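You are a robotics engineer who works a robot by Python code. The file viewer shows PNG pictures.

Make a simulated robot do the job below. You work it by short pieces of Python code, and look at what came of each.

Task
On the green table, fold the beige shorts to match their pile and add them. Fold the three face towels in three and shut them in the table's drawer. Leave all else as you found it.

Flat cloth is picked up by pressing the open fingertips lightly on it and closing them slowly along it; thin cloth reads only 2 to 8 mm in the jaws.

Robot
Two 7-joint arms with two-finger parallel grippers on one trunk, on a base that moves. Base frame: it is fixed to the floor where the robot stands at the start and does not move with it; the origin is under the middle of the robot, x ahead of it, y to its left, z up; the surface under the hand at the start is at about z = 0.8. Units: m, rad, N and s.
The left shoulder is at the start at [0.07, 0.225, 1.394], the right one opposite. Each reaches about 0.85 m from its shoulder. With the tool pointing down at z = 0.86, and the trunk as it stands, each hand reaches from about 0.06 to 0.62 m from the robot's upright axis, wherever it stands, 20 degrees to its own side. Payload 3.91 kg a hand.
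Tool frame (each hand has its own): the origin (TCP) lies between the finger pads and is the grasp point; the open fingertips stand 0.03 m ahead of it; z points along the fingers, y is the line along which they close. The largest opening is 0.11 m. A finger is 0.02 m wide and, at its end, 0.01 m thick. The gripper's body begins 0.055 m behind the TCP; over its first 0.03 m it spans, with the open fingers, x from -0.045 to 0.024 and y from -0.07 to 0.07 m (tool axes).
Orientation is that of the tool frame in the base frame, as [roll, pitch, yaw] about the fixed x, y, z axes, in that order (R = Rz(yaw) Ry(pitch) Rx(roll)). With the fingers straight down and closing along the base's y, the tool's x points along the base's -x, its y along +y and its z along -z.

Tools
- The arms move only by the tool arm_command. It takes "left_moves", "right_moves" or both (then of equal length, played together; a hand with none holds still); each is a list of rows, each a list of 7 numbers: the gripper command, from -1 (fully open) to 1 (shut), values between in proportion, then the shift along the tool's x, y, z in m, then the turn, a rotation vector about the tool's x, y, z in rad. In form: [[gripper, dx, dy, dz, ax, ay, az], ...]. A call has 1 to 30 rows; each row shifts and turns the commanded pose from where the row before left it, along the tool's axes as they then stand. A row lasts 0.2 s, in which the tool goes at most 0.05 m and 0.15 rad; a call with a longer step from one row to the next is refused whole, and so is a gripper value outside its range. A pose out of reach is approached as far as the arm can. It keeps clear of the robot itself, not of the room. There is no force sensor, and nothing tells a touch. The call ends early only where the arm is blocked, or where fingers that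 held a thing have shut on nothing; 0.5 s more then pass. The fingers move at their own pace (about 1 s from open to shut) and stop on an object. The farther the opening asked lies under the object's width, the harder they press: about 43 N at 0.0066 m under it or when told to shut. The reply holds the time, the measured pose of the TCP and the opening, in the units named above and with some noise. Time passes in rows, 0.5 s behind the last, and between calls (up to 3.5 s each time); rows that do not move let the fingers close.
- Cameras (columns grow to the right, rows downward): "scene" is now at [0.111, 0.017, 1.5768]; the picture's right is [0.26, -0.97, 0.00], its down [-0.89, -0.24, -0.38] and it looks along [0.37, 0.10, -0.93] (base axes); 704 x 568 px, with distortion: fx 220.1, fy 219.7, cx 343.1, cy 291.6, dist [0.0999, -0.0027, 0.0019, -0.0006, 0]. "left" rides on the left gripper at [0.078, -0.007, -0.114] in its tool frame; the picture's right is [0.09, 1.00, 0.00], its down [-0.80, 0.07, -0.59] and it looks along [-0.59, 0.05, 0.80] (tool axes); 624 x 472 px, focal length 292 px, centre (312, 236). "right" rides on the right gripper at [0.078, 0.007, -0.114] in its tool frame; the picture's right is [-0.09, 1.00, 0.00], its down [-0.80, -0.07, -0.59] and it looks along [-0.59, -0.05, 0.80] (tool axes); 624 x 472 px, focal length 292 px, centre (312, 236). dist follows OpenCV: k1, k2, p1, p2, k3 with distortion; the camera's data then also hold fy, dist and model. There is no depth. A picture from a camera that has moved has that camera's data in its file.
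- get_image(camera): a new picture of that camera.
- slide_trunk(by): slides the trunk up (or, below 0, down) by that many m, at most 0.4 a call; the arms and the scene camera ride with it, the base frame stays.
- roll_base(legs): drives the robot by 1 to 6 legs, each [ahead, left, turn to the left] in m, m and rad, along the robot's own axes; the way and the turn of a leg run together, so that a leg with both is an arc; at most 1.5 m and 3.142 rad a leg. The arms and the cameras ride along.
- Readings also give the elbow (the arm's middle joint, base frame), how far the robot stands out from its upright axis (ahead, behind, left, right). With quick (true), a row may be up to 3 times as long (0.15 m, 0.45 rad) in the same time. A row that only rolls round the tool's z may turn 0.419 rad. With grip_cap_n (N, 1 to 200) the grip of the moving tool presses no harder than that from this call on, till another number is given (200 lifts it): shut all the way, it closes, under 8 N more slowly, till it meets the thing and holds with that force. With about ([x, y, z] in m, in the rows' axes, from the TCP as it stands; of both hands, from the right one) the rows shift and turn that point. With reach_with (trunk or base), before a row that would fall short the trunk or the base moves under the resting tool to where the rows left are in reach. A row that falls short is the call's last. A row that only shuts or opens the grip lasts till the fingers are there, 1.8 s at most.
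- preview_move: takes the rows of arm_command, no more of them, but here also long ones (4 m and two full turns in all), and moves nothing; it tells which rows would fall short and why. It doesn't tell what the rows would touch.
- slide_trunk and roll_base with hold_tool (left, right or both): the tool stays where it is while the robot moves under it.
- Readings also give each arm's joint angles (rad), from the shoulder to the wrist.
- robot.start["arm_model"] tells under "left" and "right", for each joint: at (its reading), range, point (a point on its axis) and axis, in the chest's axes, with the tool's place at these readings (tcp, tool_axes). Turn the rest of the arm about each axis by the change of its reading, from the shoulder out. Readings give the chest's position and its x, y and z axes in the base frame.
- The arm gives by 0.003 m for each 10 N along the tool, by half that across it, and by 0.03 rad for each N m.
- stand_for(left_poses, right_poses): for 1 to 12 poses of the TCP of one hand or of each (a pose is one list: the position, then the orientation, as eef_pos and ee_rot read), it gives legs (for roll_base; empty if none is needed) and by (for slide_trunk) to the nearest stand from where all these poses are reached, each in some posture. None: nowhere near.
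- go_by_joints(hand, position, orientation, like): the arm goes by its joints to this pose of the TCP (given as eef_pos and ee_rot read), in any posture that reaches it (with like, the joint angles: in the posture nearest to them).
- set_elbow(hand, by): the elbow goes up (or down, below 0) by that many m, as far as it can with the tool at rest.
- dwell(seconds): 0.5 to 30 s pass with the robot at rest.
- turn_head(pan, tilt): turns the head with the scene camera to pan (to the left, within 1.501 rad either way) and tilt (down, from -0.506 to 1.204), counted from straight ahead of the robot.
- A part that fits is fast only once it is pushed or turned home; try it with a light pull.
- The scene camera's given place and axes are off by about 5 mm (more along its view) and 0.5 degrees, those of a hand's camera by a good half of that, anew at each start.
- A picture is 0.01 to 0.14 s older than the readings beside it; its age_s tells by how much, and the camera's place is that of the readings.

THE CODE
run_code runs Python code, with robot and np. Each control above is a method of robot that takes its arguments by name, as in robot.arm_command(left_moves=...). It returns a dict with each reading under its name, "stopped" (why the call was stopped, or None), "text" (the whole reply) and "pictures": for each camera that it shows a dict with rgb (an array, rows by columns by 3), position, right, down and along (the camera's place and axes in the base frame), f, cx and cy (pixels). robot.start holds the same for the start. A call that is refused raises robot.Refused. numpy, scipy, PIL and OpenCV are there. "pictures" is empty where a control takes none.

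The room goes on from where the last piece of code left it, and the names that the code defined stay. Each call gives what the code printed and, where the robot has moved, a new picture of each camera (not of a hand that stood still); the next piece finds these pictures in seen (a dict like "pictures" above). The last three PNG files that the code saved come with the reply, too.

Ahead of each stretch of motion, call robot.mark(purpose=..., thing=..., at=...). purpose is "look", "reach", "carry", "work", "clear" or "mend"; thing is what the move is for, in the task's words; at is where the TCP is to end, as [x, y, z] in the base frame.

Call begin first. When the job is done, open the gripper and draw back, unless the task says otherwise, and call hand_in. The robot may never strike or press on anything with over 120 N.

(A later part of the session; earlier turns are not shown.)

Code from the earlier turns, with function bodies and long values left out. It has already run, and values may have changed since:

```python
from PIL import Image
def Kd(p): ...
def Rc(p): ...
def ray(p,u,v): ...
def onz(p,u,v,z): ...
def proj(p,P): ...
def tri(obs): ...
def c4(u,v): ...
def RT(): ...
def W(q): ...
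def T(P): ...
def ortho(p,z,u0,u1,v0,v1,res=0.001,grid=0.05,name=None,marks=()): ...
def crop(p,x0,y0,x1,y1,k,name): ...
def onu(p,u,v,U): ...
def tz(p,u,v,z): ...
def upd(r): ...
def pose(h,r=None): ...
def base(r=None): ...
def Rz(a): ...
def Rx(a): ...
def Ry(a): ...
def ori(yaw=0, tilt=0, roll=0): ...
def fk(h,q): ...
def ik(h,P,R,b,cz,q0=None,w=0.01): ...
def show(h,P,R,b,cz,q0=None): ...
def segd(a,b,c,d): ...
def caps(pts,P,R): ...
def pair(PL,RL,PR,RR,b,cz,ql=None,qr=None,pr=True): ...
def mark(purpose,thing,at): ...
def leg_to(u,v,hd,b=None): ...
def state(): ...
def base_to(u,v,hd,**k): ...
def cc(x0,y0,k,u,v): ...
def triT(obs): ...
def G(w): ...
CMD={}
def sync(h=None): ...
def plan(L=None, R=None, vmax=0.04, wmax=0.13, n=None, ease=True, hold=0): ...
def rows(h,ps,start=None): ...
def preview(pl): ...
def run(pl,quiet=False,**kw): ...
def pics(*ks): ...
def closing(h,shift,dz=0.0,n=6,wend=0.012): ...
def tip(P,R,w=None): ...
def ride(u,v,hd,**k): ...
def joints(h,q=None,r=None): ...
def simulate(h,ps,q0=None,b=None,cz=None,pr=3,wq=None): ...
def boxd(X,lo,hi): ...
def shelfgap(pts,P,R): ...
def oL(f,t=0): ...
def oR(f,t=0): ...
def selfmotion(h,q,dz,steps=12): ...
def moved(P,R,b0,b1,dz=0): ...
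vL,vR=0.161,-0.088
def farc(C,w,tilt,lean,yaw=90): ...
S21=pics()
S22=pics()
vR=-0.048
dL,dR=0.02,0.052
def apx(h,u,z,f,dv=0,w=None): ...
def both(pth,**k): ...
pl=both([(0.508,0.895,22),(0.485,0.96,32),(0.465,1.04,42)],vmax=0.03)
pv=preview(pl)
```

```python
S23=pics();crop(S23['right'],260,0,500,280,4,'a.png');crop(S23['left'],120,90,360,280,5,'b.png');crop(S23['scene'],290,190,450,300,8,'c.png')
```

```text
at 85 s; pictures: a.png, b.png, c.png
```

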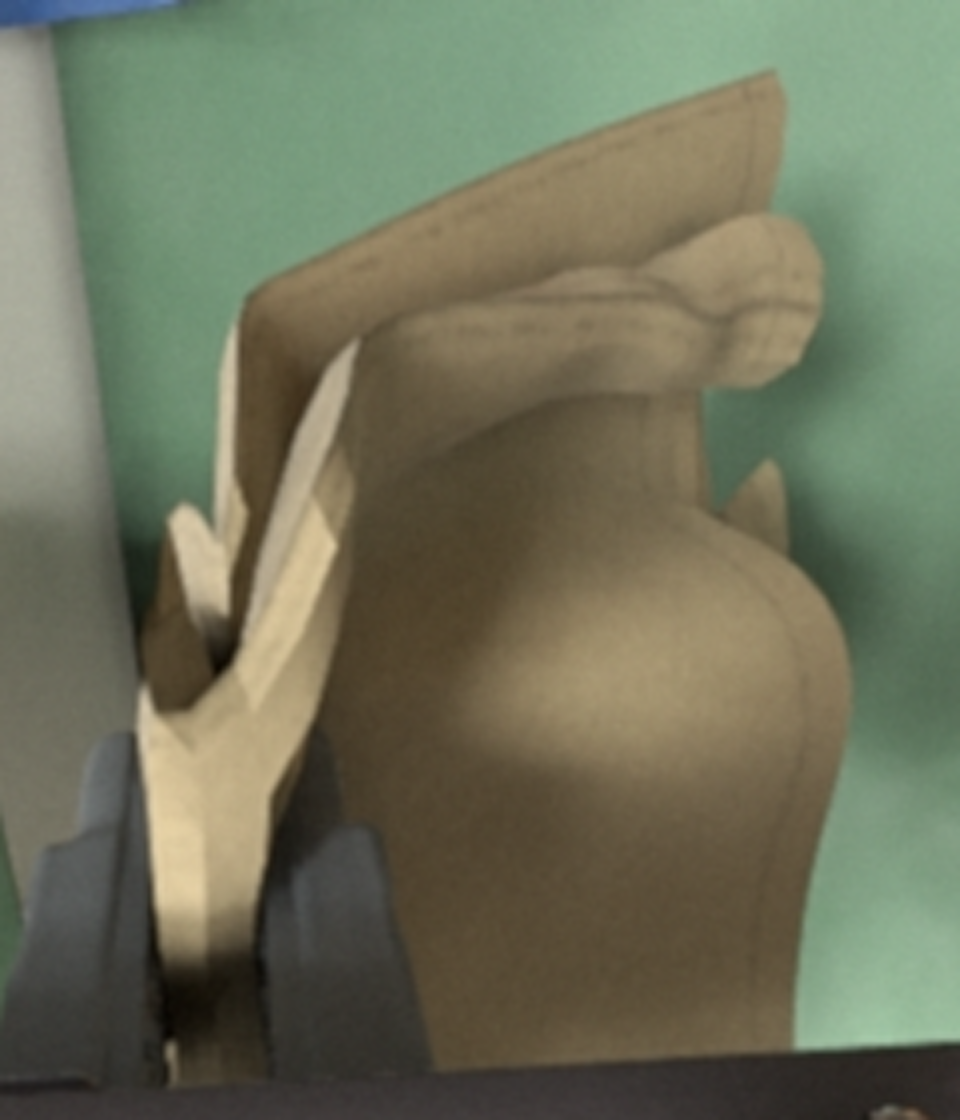

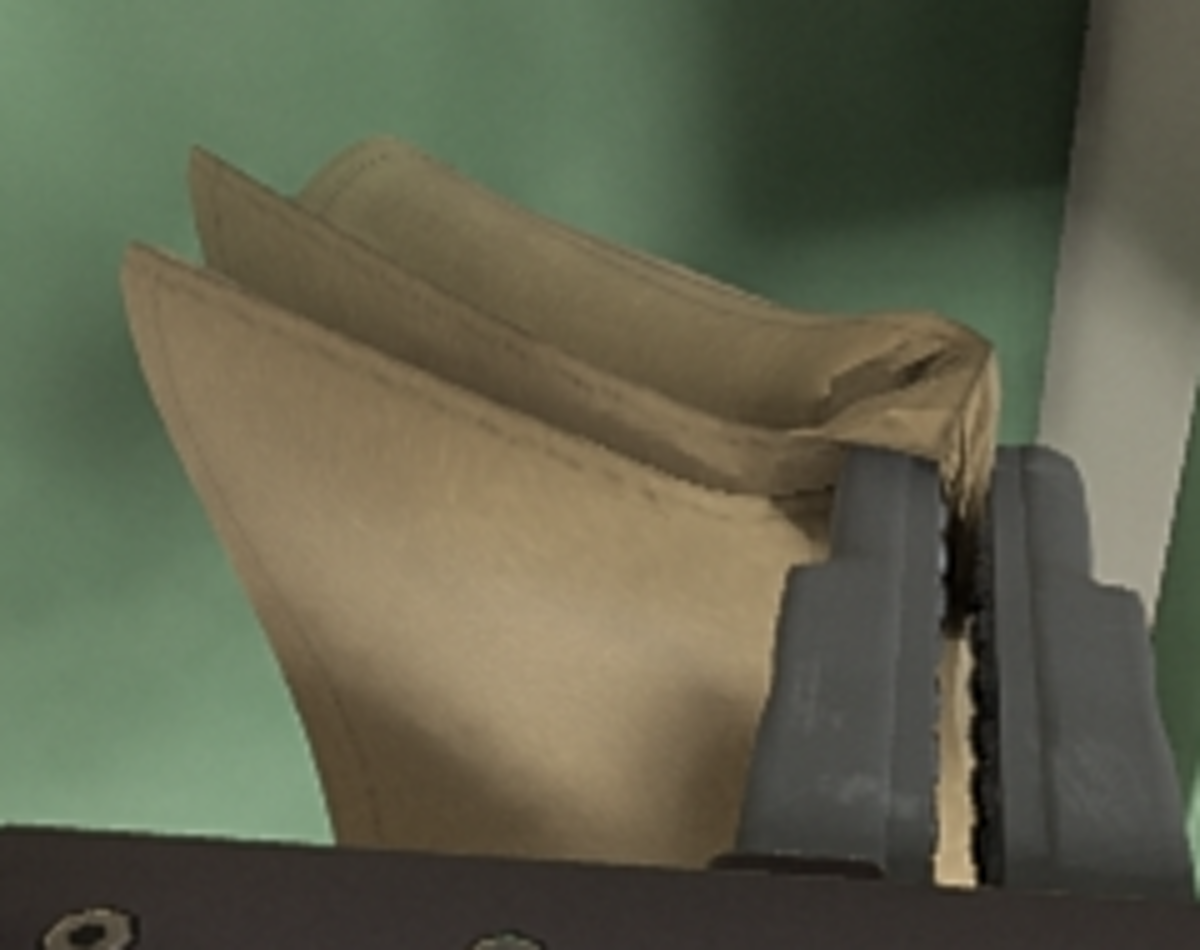

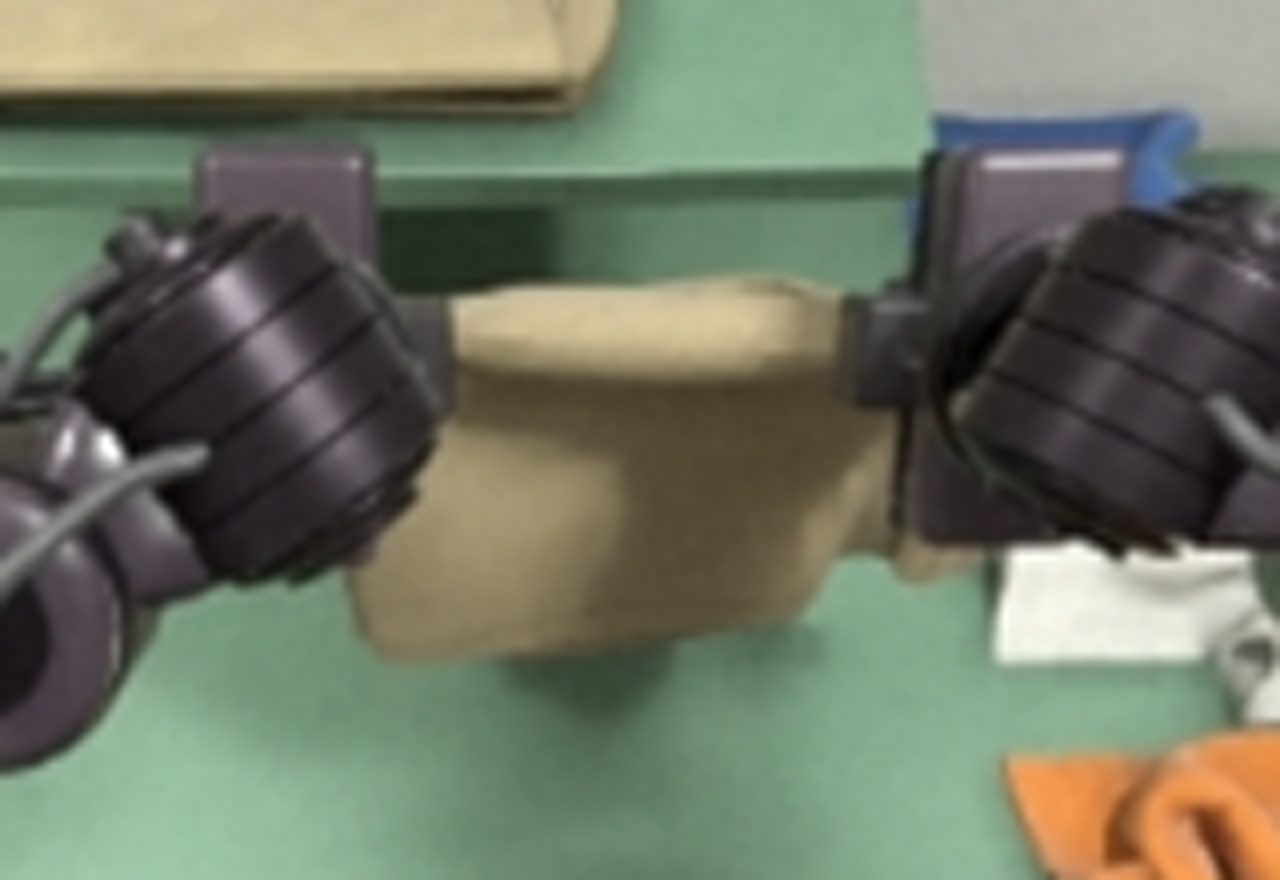

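```python
def onv(p,u,v,V):
    r=T(ray(p,u,v));o=T(p['position']);return o+r*(V-o[1])/r[1]
l,r_,s_=S23['left'],S23['right'],S23['scene']
print('outer leg in-corner',triT([(l,*cc(120,90,5,128,245)),(s_,*cc(290,190,8,380,660))]),onv(l,*cc(120,90,5,128,245),0.147))
print('inner leg in-corner',onv(l,*cc(120,90,5,195,148),0.152),'waist fold corner',onv(l,*cc(120,90,5,385,137),0.175))
print('inner leg out-corner',onv(r_,*cc(260,0,4,775,72),-0.125),'waist out corner',onv(r_,*cc(260,0,4,772,462),-0.005))
print('pile front corners from left cam',tz(l,398,260,1.143),tz(l,540,120,1.14))
```

```text
outer leg in-corner (array([0.4453, 0.1434, 0.9522]), [0.0032, 0.0032]) [0.4438 0.147  0.9693]
inner leg in-corner [0.4669 0.152  0.9378] waist fold corner [0.4681 0.175  1.0225]
inner leg out-corner [ 0.4229 -0.125   1.1536] waist out corner [ 0.5441 -0.005   0.7805]
pile front corners from left cam [0.6058 0.0502 1.143 ] [0.9269 0.1504 1.14  ]
at 85 s; pictures: none, as the robot has not moved
```

```python
sh=0.174
def lay(pth,**k):
    L=[];R=[]
    for u,z,f,dv,al,*w in pth:
        w=w[0] if w else None
        L.append(tip([u,vL+dv,z],oL(f),w));a=np.radians(al);R.append(tip([u+0.032*np.sin(a),vR+dv,z-0.032*np.cos(a)],oR(f),w))
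    return plan(L=L,R=R,**k)
go=[(0.485,1.27,58,0.04,35),(0.515,1.405,70,0.11,25),(0.64,1.44,72,sh,20),(0.812,1.425,68,sh,15)]
dn=[(0.818,1.39,66,sh,15),(0.79,1.366,66,sh,25),(0.755,1.322,66,sh,35),(0.705,1.306,67,sh,45),(0.65,1.25,70,sh,58),(0.606,1.197,74,sh,70),(0.588,1.172,76,sh,78)]
pl=lay(go,vmax=0.035);pv=preview(pl);preview(lay(go+dn,vmax=0.045))
if 'every row' in pv['text']:
    mark('carry','beige shorts',pl['left'][-1][0]);run(pl)
    S24=pics()
```

```text
19 rows: every row is in reach
23 rows: every row is in reach
left at [0.7825 0.3364 1.437 ] dev [-0.0017  0.0014  0.0008] ang 0.004 w 0.0037 q [ 0.98 -0.02 -0.02  1.3   0.07 -1.09 -1.61] elb [0.31 0.34 1.29]
right at [0.7914 0.1279 1.4079] dev [-0.0011  0.0019  0.0026] ang 0.008 w 0.0104 q [ 1.37  0.06 -0.98  0.95 -0.32 -0.97 -0.33] elb [ 0.35 -0.1   1.4 ]
["left joints allow a turn about the tool's z of: [4.014, -1.222]", "right joints allow a turn about the tool's z of: [2.269, -4.363]"]
at 90 s; pictures: scene, right, left
```

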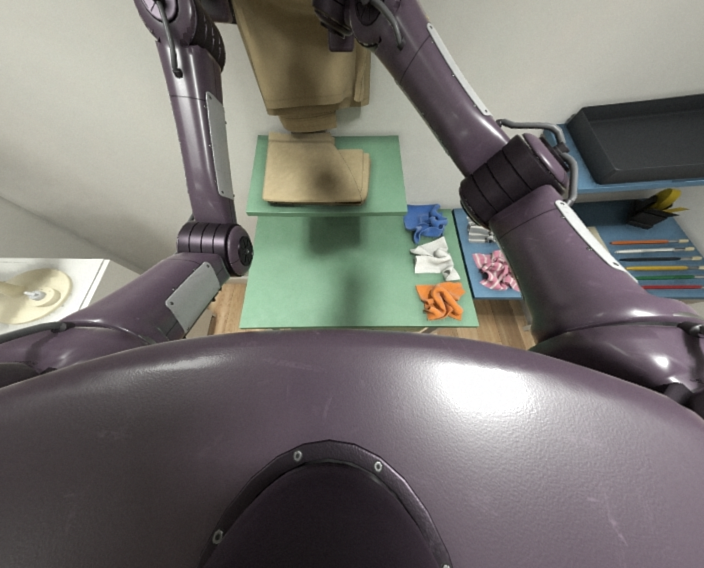

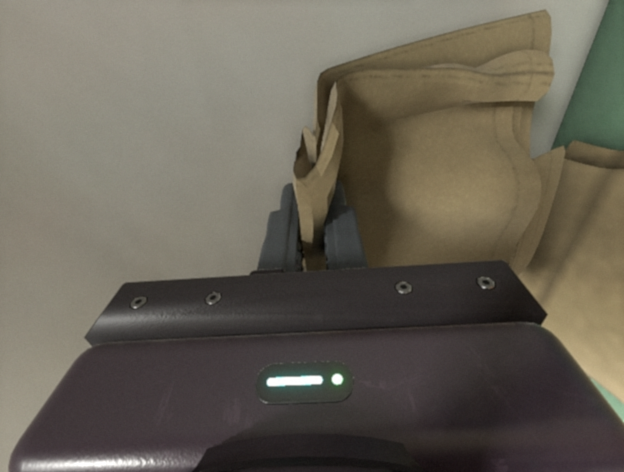

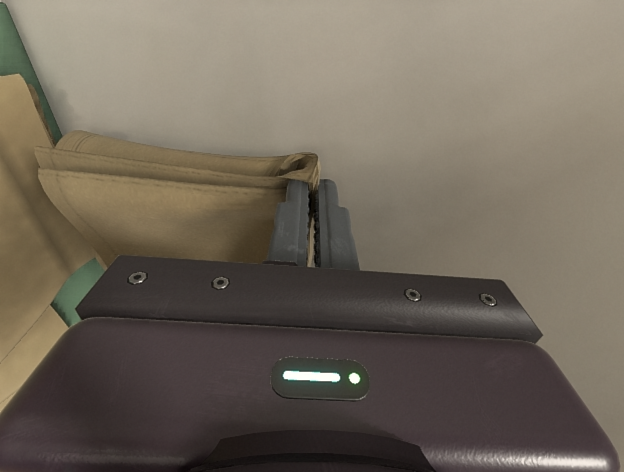

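```python
crop(S24['scene'],220,0,420,215,5.5,'a.png');crop(S24['left'],0,60,200,260,5,'b.png');crop(S24['right'],424,0,624,290,4,'c.png')
```

```text
at 90 s; pictures: a.png, b.png, c.png
```

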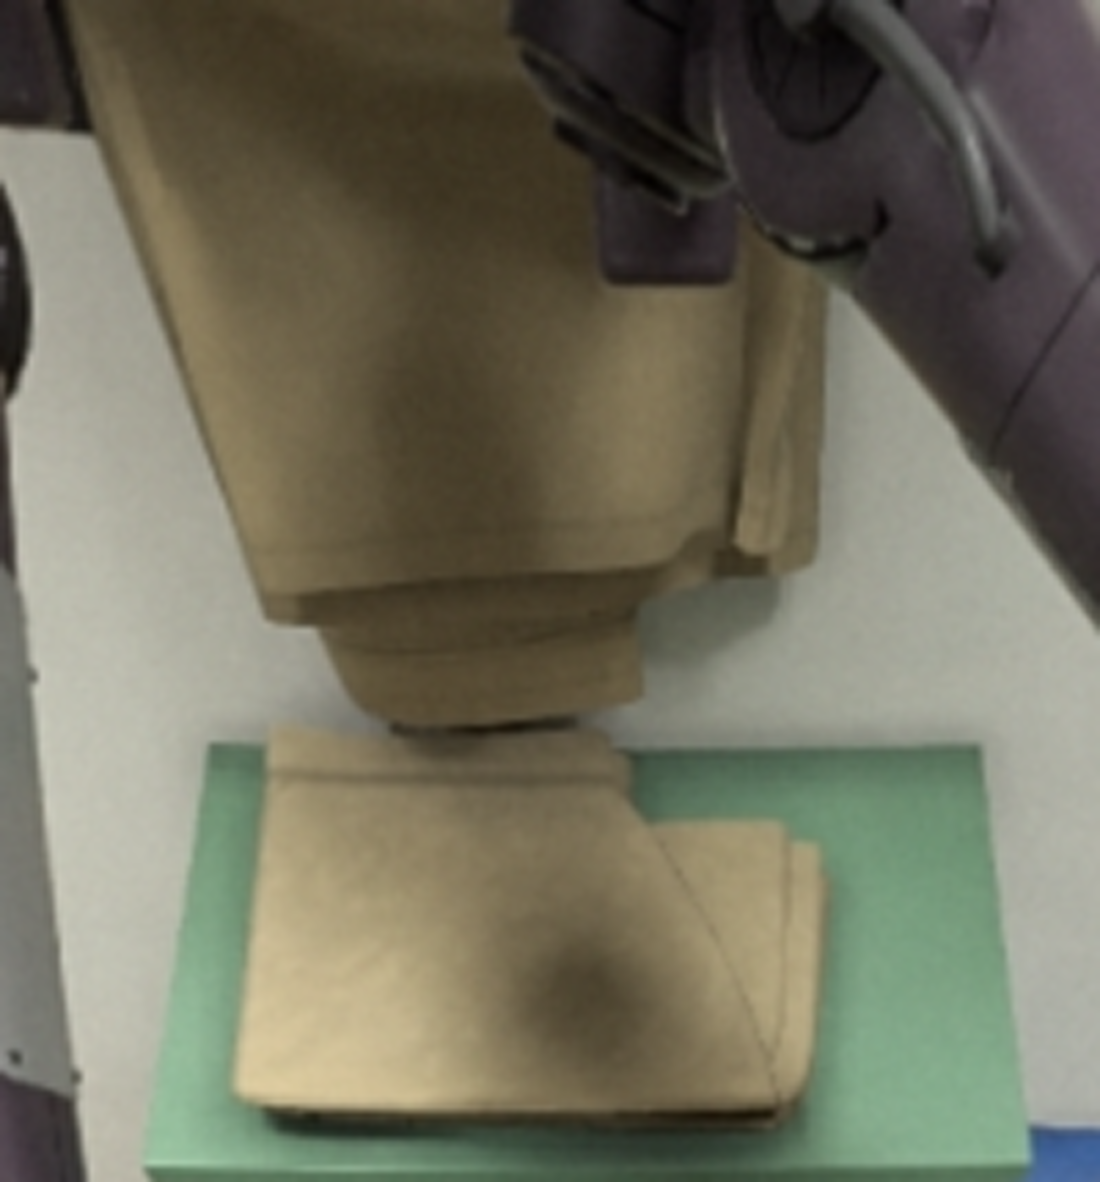

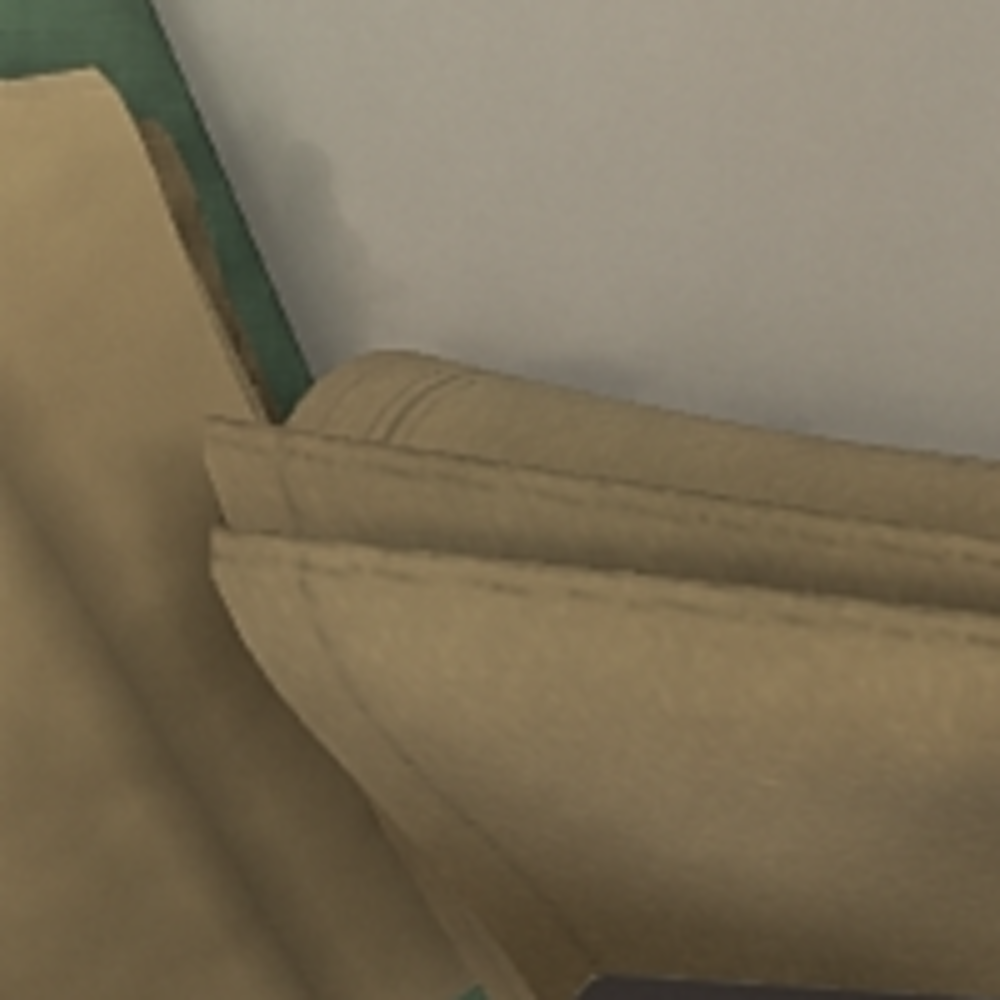

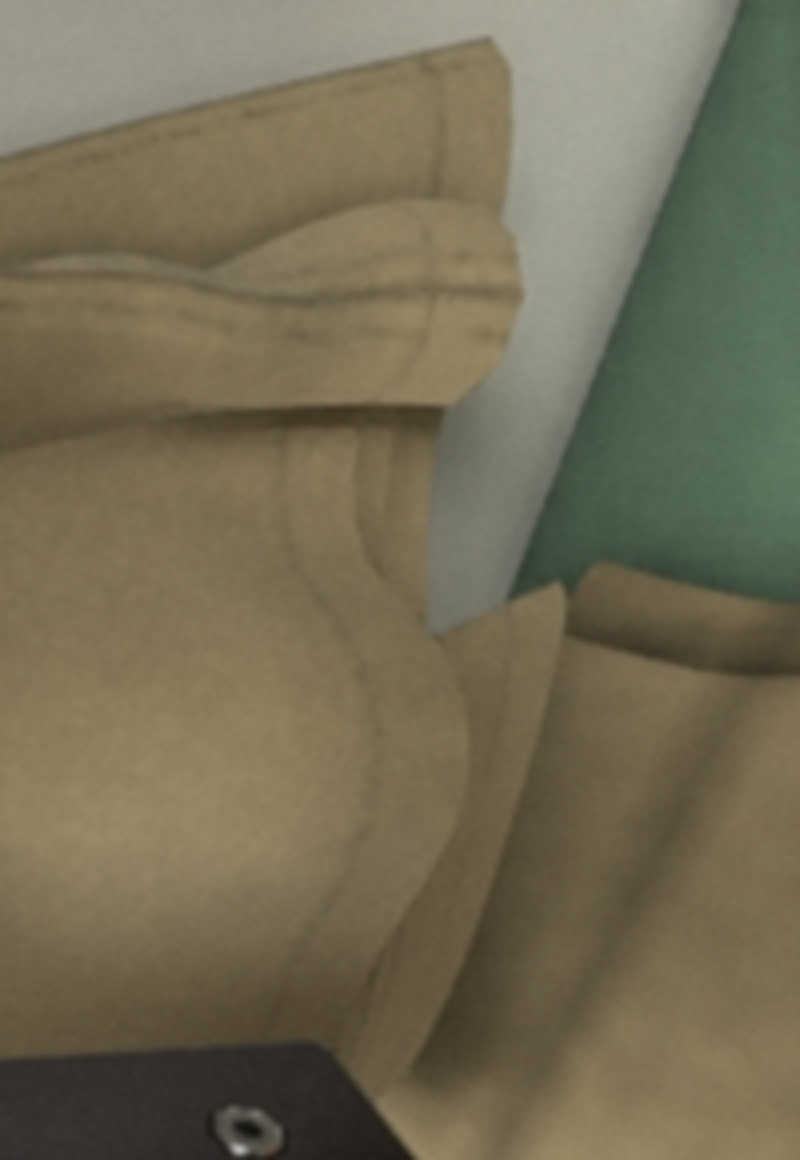

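```python
l,r_,s_=S24['left'],S24['right'],S24['scene']
sc=lambda u,v:(s_,*cc(220,0,5.5,u,v));lc=lambda u,v:(l,*cc(0,60,5,u,v));rc=lambda u,v:(r_,*cc(424,0,4,u,v))
print('inner leg in',triT([sc(265,620),lc(205,418)]));print('outer leg in',triT([sc(265,595),lc(212,535)]))
print('inner leg out',triT([sc(815,565),rc(492,38)]));print('waist out',triT([sc(643,697),rc(562,582)]));print('waist fold',triT([sc(355,700),lc(385,350)]))
print('pile WL',triT([sc(270,730),lc(97,68)]))
```

```text
inner leg in (array([0.7984, 0.3275, 1.2171]), [0.0022, 0.0022])
outer leg in (array([0.7837, 0.3196, 1.236 ]), [0.0024, 0.0024])
inner leg out (array([0.8518, 0.0549, 1.2114]), [0.0025, 0.0025])
waist out (array([0.8318, 0.1468, 1.1666]), [0.0044, 0.0044])
waist fold (array([0.8688, 0.3071, 1.141 ]), [0.005, 0.005])
pile WL (array([0.8464, 0.357 , 1.1353]), [0.0016, 0.0016])
at 90 s; pictures: none, as the robot has not moved
```

```python
dn1=[(0.803,1.413,66,sh+0.010,15),(0.782,1.396,66,sh+0.010,18),(0.775,1.345,66,sh+0.003,28)]
pl=lay(dn1,vmax=0.02);mark('carry','beige shorts',pl['left'][-1][0]);run(pl)
S25=pics();crop(S25['scene'],220,0,420,215,5.5,'a.png')
```

```text
left at [0.7466 0.3398 1.3579] dev [-0.001   0.0018  0.0007] ang 0.004 w 0.0037 q [ 0.74 -0.03 -0.02  1.49  0.08 -1.07 -1.63] elb [0.27 0.34 1.23]
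right at [0.7625 0.1307 1.3304] dev [-0.0001  0.0017  0.0015] ang 0.006 w 0.0104 q [ 1.24  0.14 -1.07  1.12 -0.26 -1.01 -0.28] elb [ 0.33 -0.12  1.35]
["left joints allow a turn about the tool's z of: [4.014, -0.873]", "right joints allow a turn about the tool's z of: [2.443, -4.363]"]
at 92 s; pictures: scene, right, left, a.png
```

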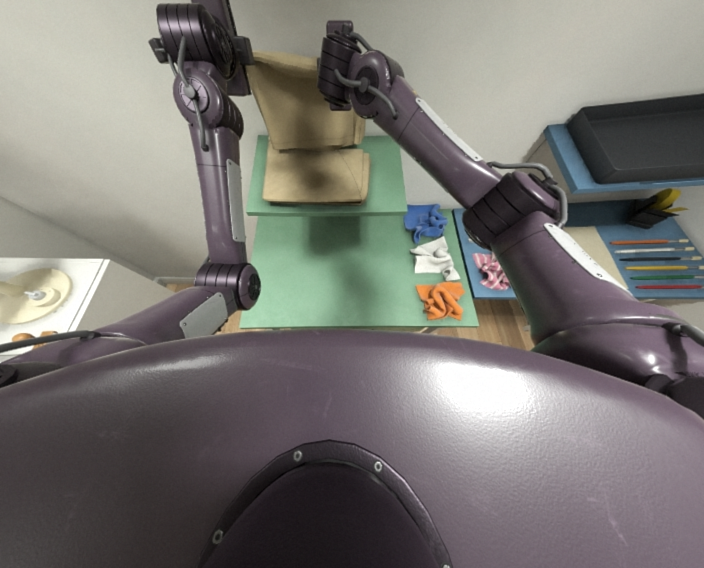

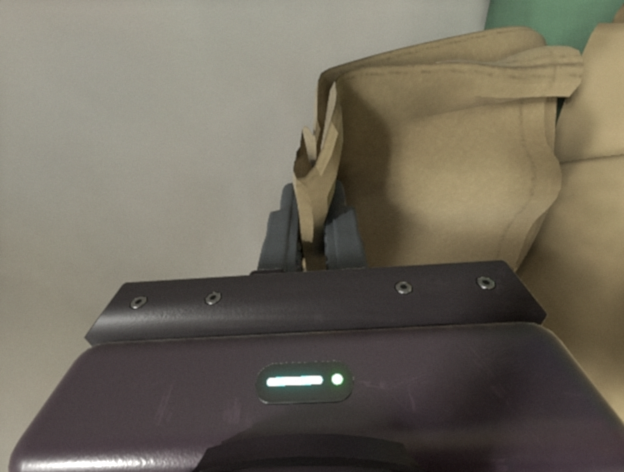

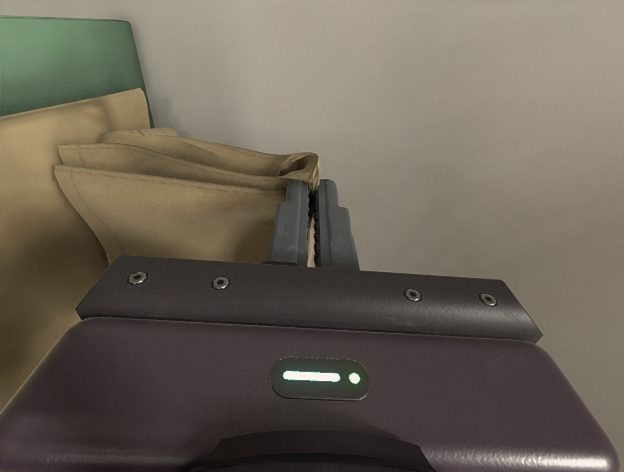

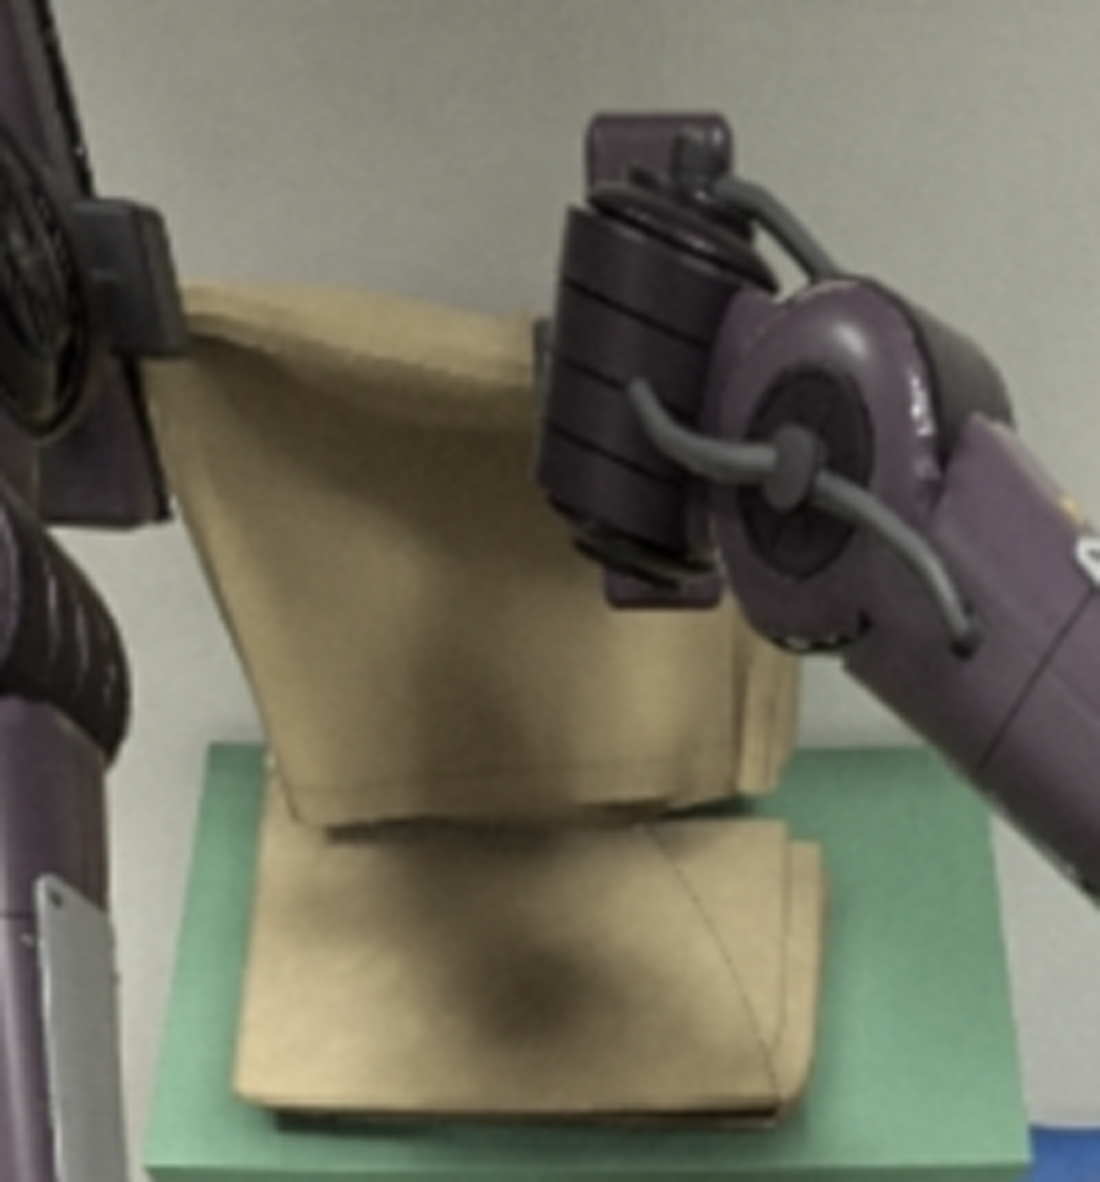

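```python
dn2=[(0.72,1.328,67,sh,42),(0.652,1.268,70,sh,56),(0.601,1.208,74,sh,70),(0.577,1.176,77,sh,80)]
pl=lay(dn2,vmax=0.022);print([min(shelfgap(o[3],o[4],o[5]) for o in simulate(h,pl[h],pr=0)) for h in pl]);pv=preview(pl)
if 'every row' in pv['text']:
    mark('carry','beige shorts',pl['left'][-1][0]);run(pl)
    S26=pics();crop(S26['scene'],220,100,420,230,6.5,'a.png')
```

```text
[np.float64(0.04124951054343852), np.float64(0.035052428081965945)]
14 rows: every row is in reach
left at [0.5456 0.3363 1.1864] dev [-0.0022  0.0013  0.0037] ang 0.014 w 0.0035 q [-0.22 -0.02 -0.04  2.07  0.06 -0.5  -1.61] elb [0.01 0.35 1.14]
right at [0.5793 0.1278 1.1828] dev [-0.      0.0018  0.0056] ang 0.022 w 0.0104 q [ 1.43  0.32 -2.15  1.68  0.58 -1.34 -0.01] elb [ 0.33 -0.18  1.39]
["left joints allow a turn about the tool's z of: [2.094, -0.349]", "right joints allow a turn about the tool's z of: [4.712, -5.061]"]
at 95 s; pictures: scene, right, left, a.png
```

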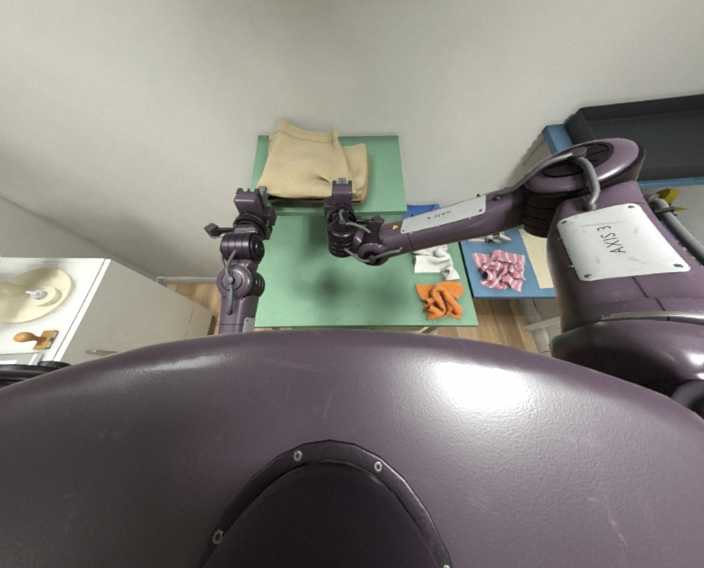

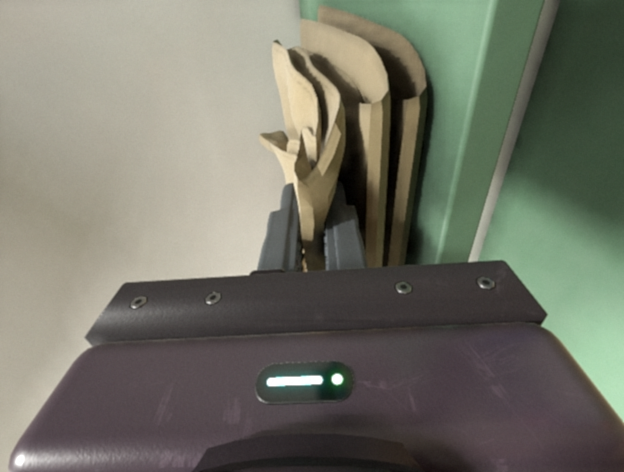

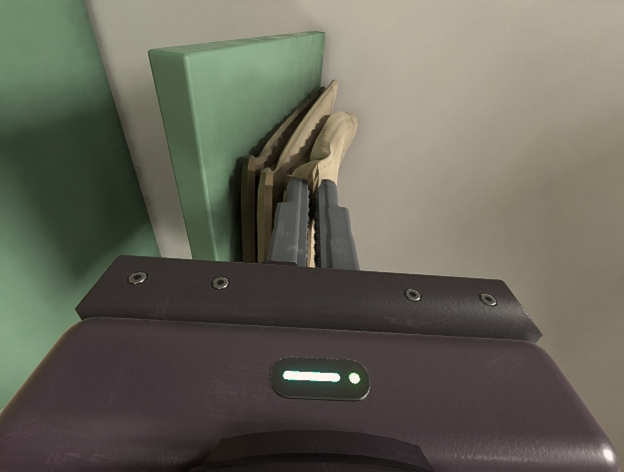

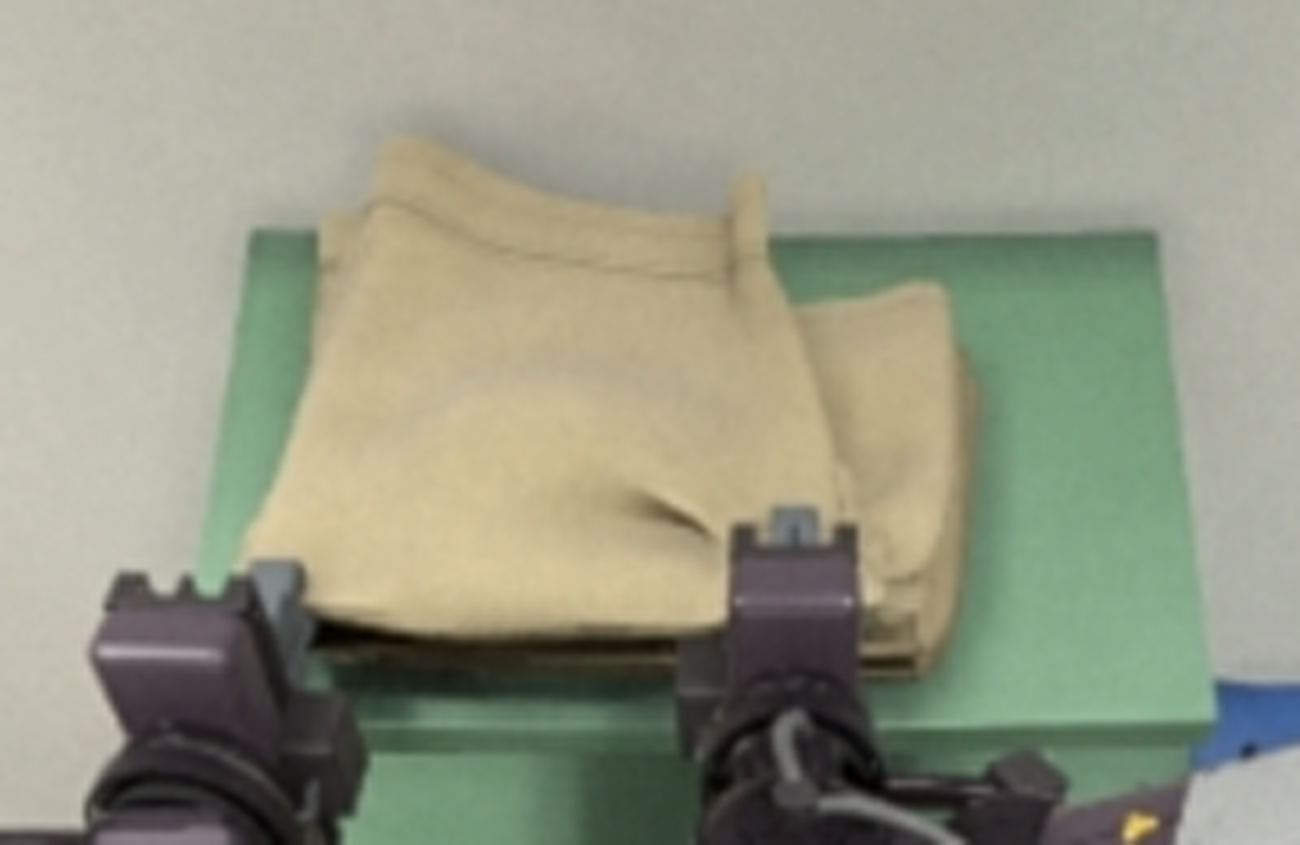

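```python
a=ortho(S23['scene'],1.147,0.5,0.92,-0.02,0.42,0.0006);b=ortho(S26['scene'],1.17,0.5,0.92,-0.02,0.42,0.0006)
Image.fromarray(np.hstack([a,b])).save('a.png')
crop(S26['left'],200,50,400,270,5,'b.png');crop(S26['right'],240,0,460,270,4.2,'c.png')
g=robot.get_image(camera='left');print(g['text'][:600])
```

```text
taken
at 95 s; pictures: a.png, b.png, c.png
```

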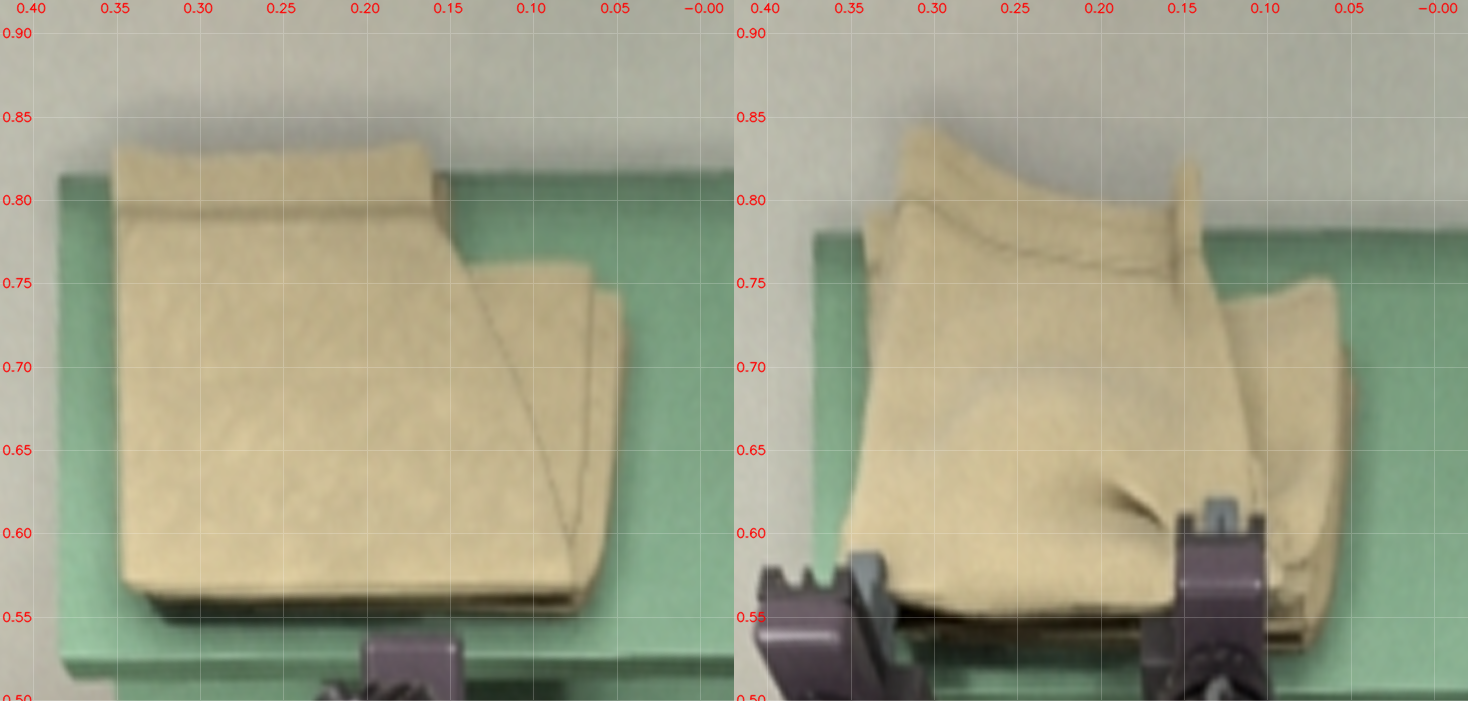

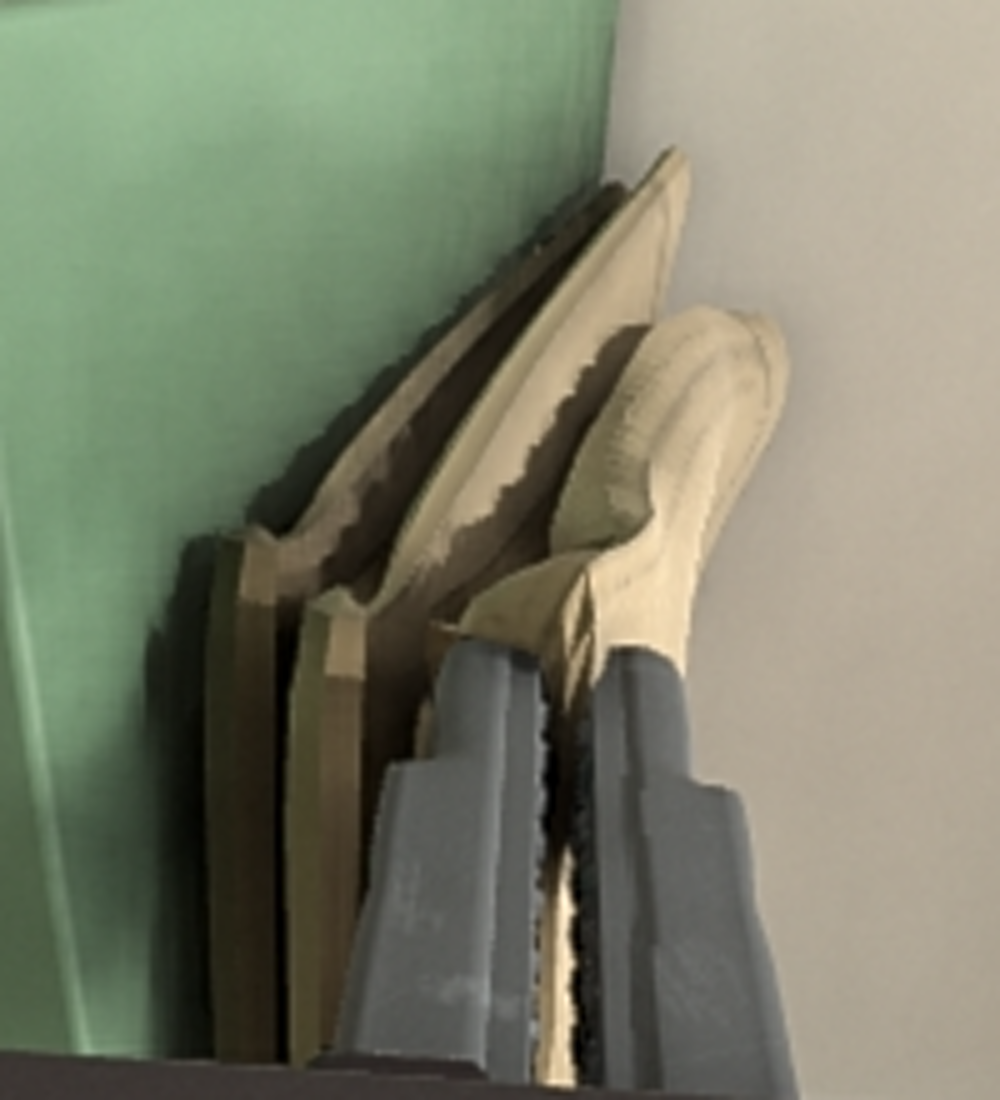

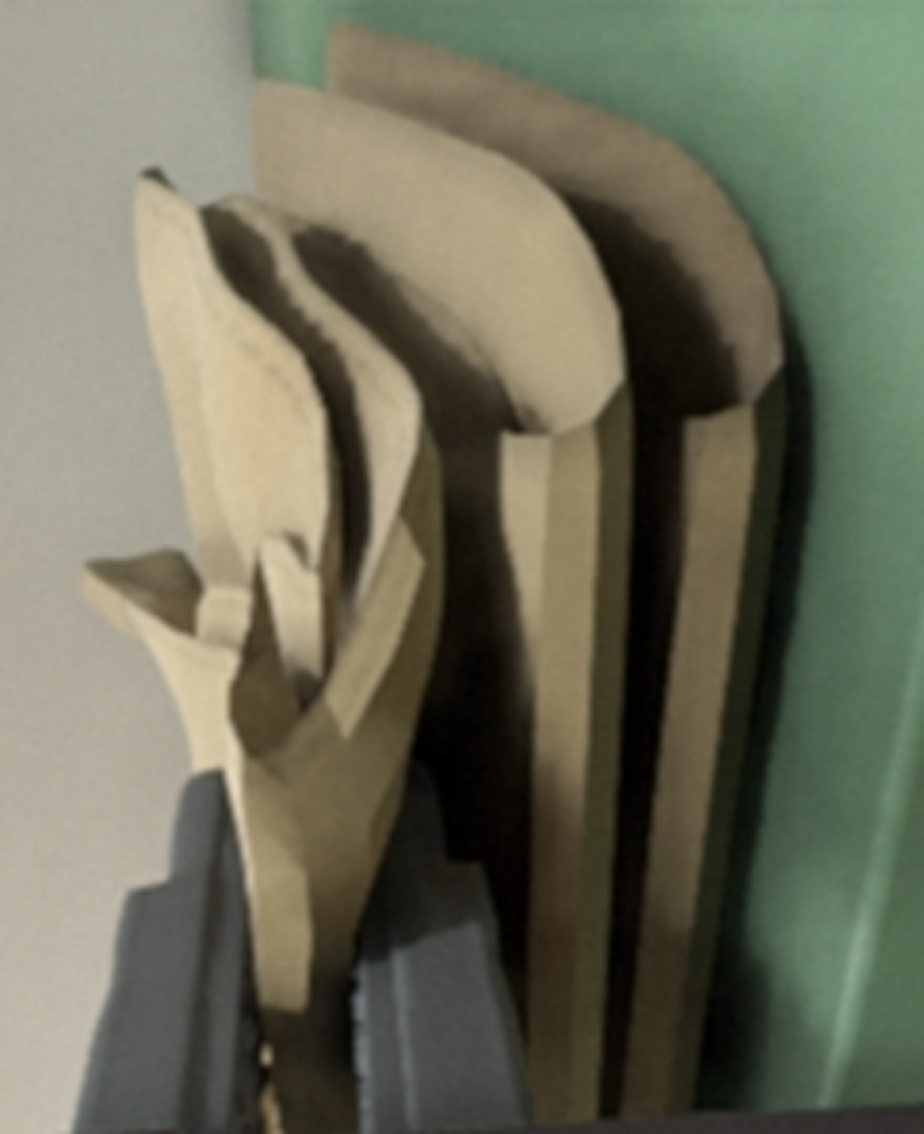

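```python
mark('clear','beige shorts',[0.47,0.335,1.19])
PL,RL,_=CMD['left'];PR,RR,_=CMD['right']
pl=plan(L=[(PL+[-0.03,0,-0.002],RL,0.026),(PL+[-0.075,0,0.004],RL,0.026)],R=[(PR+[-0.045,0,-0.002],RR,0.032),(PR+[-0.10,0,0.002],RR,0.032)],vmax=0.02)
pl['left']=[(PL,RL,0.026)]+[(p,r_,0.026) for p,r_,w in pl['left']];pl['right']=[(PR,RR,0.032)]+[(p,r_,0.032) for p,r_,w in pl['right']]
pv=preview(pl)
if 'every row' in pv['text']:
    run(pl);S27=pics();crop(S27['scene'],220,100,420,230,6.5,'a.png');crop(S27['left'],200,50,400,270,5,'b.png');crop(S27['right'],220,20,440,270,4.2,'c.png')
```

```text
8 rows: every row is in reach
left at [0.4715 0.3354 1.1881] dev [-0.0013  0.0004  0.0014] ang 0.004 w 0.0258 q [-0.49 -0.02 -0.07  2.29  0.07 -0.45 -1.64] elb [-0.07  0.35  1.17]
right at [0.4818 0.1262 1.1818] dev [0.0025 0.0002 0.0026] ang 0.013 w 0.0318 q [ 1.64  0.15 -2.45  1.95  0.72 -1.67  0.16] elb [ 0.35 -0.13  1.45]
["left joints allow a turn about the tool's z of: [1.745, -0.524]", "right joints allow a turn about the tool's z of: [3.142, -0.175]"]
at 98 s; pictures: scene, right, left, a.png, b.png, c.png
```

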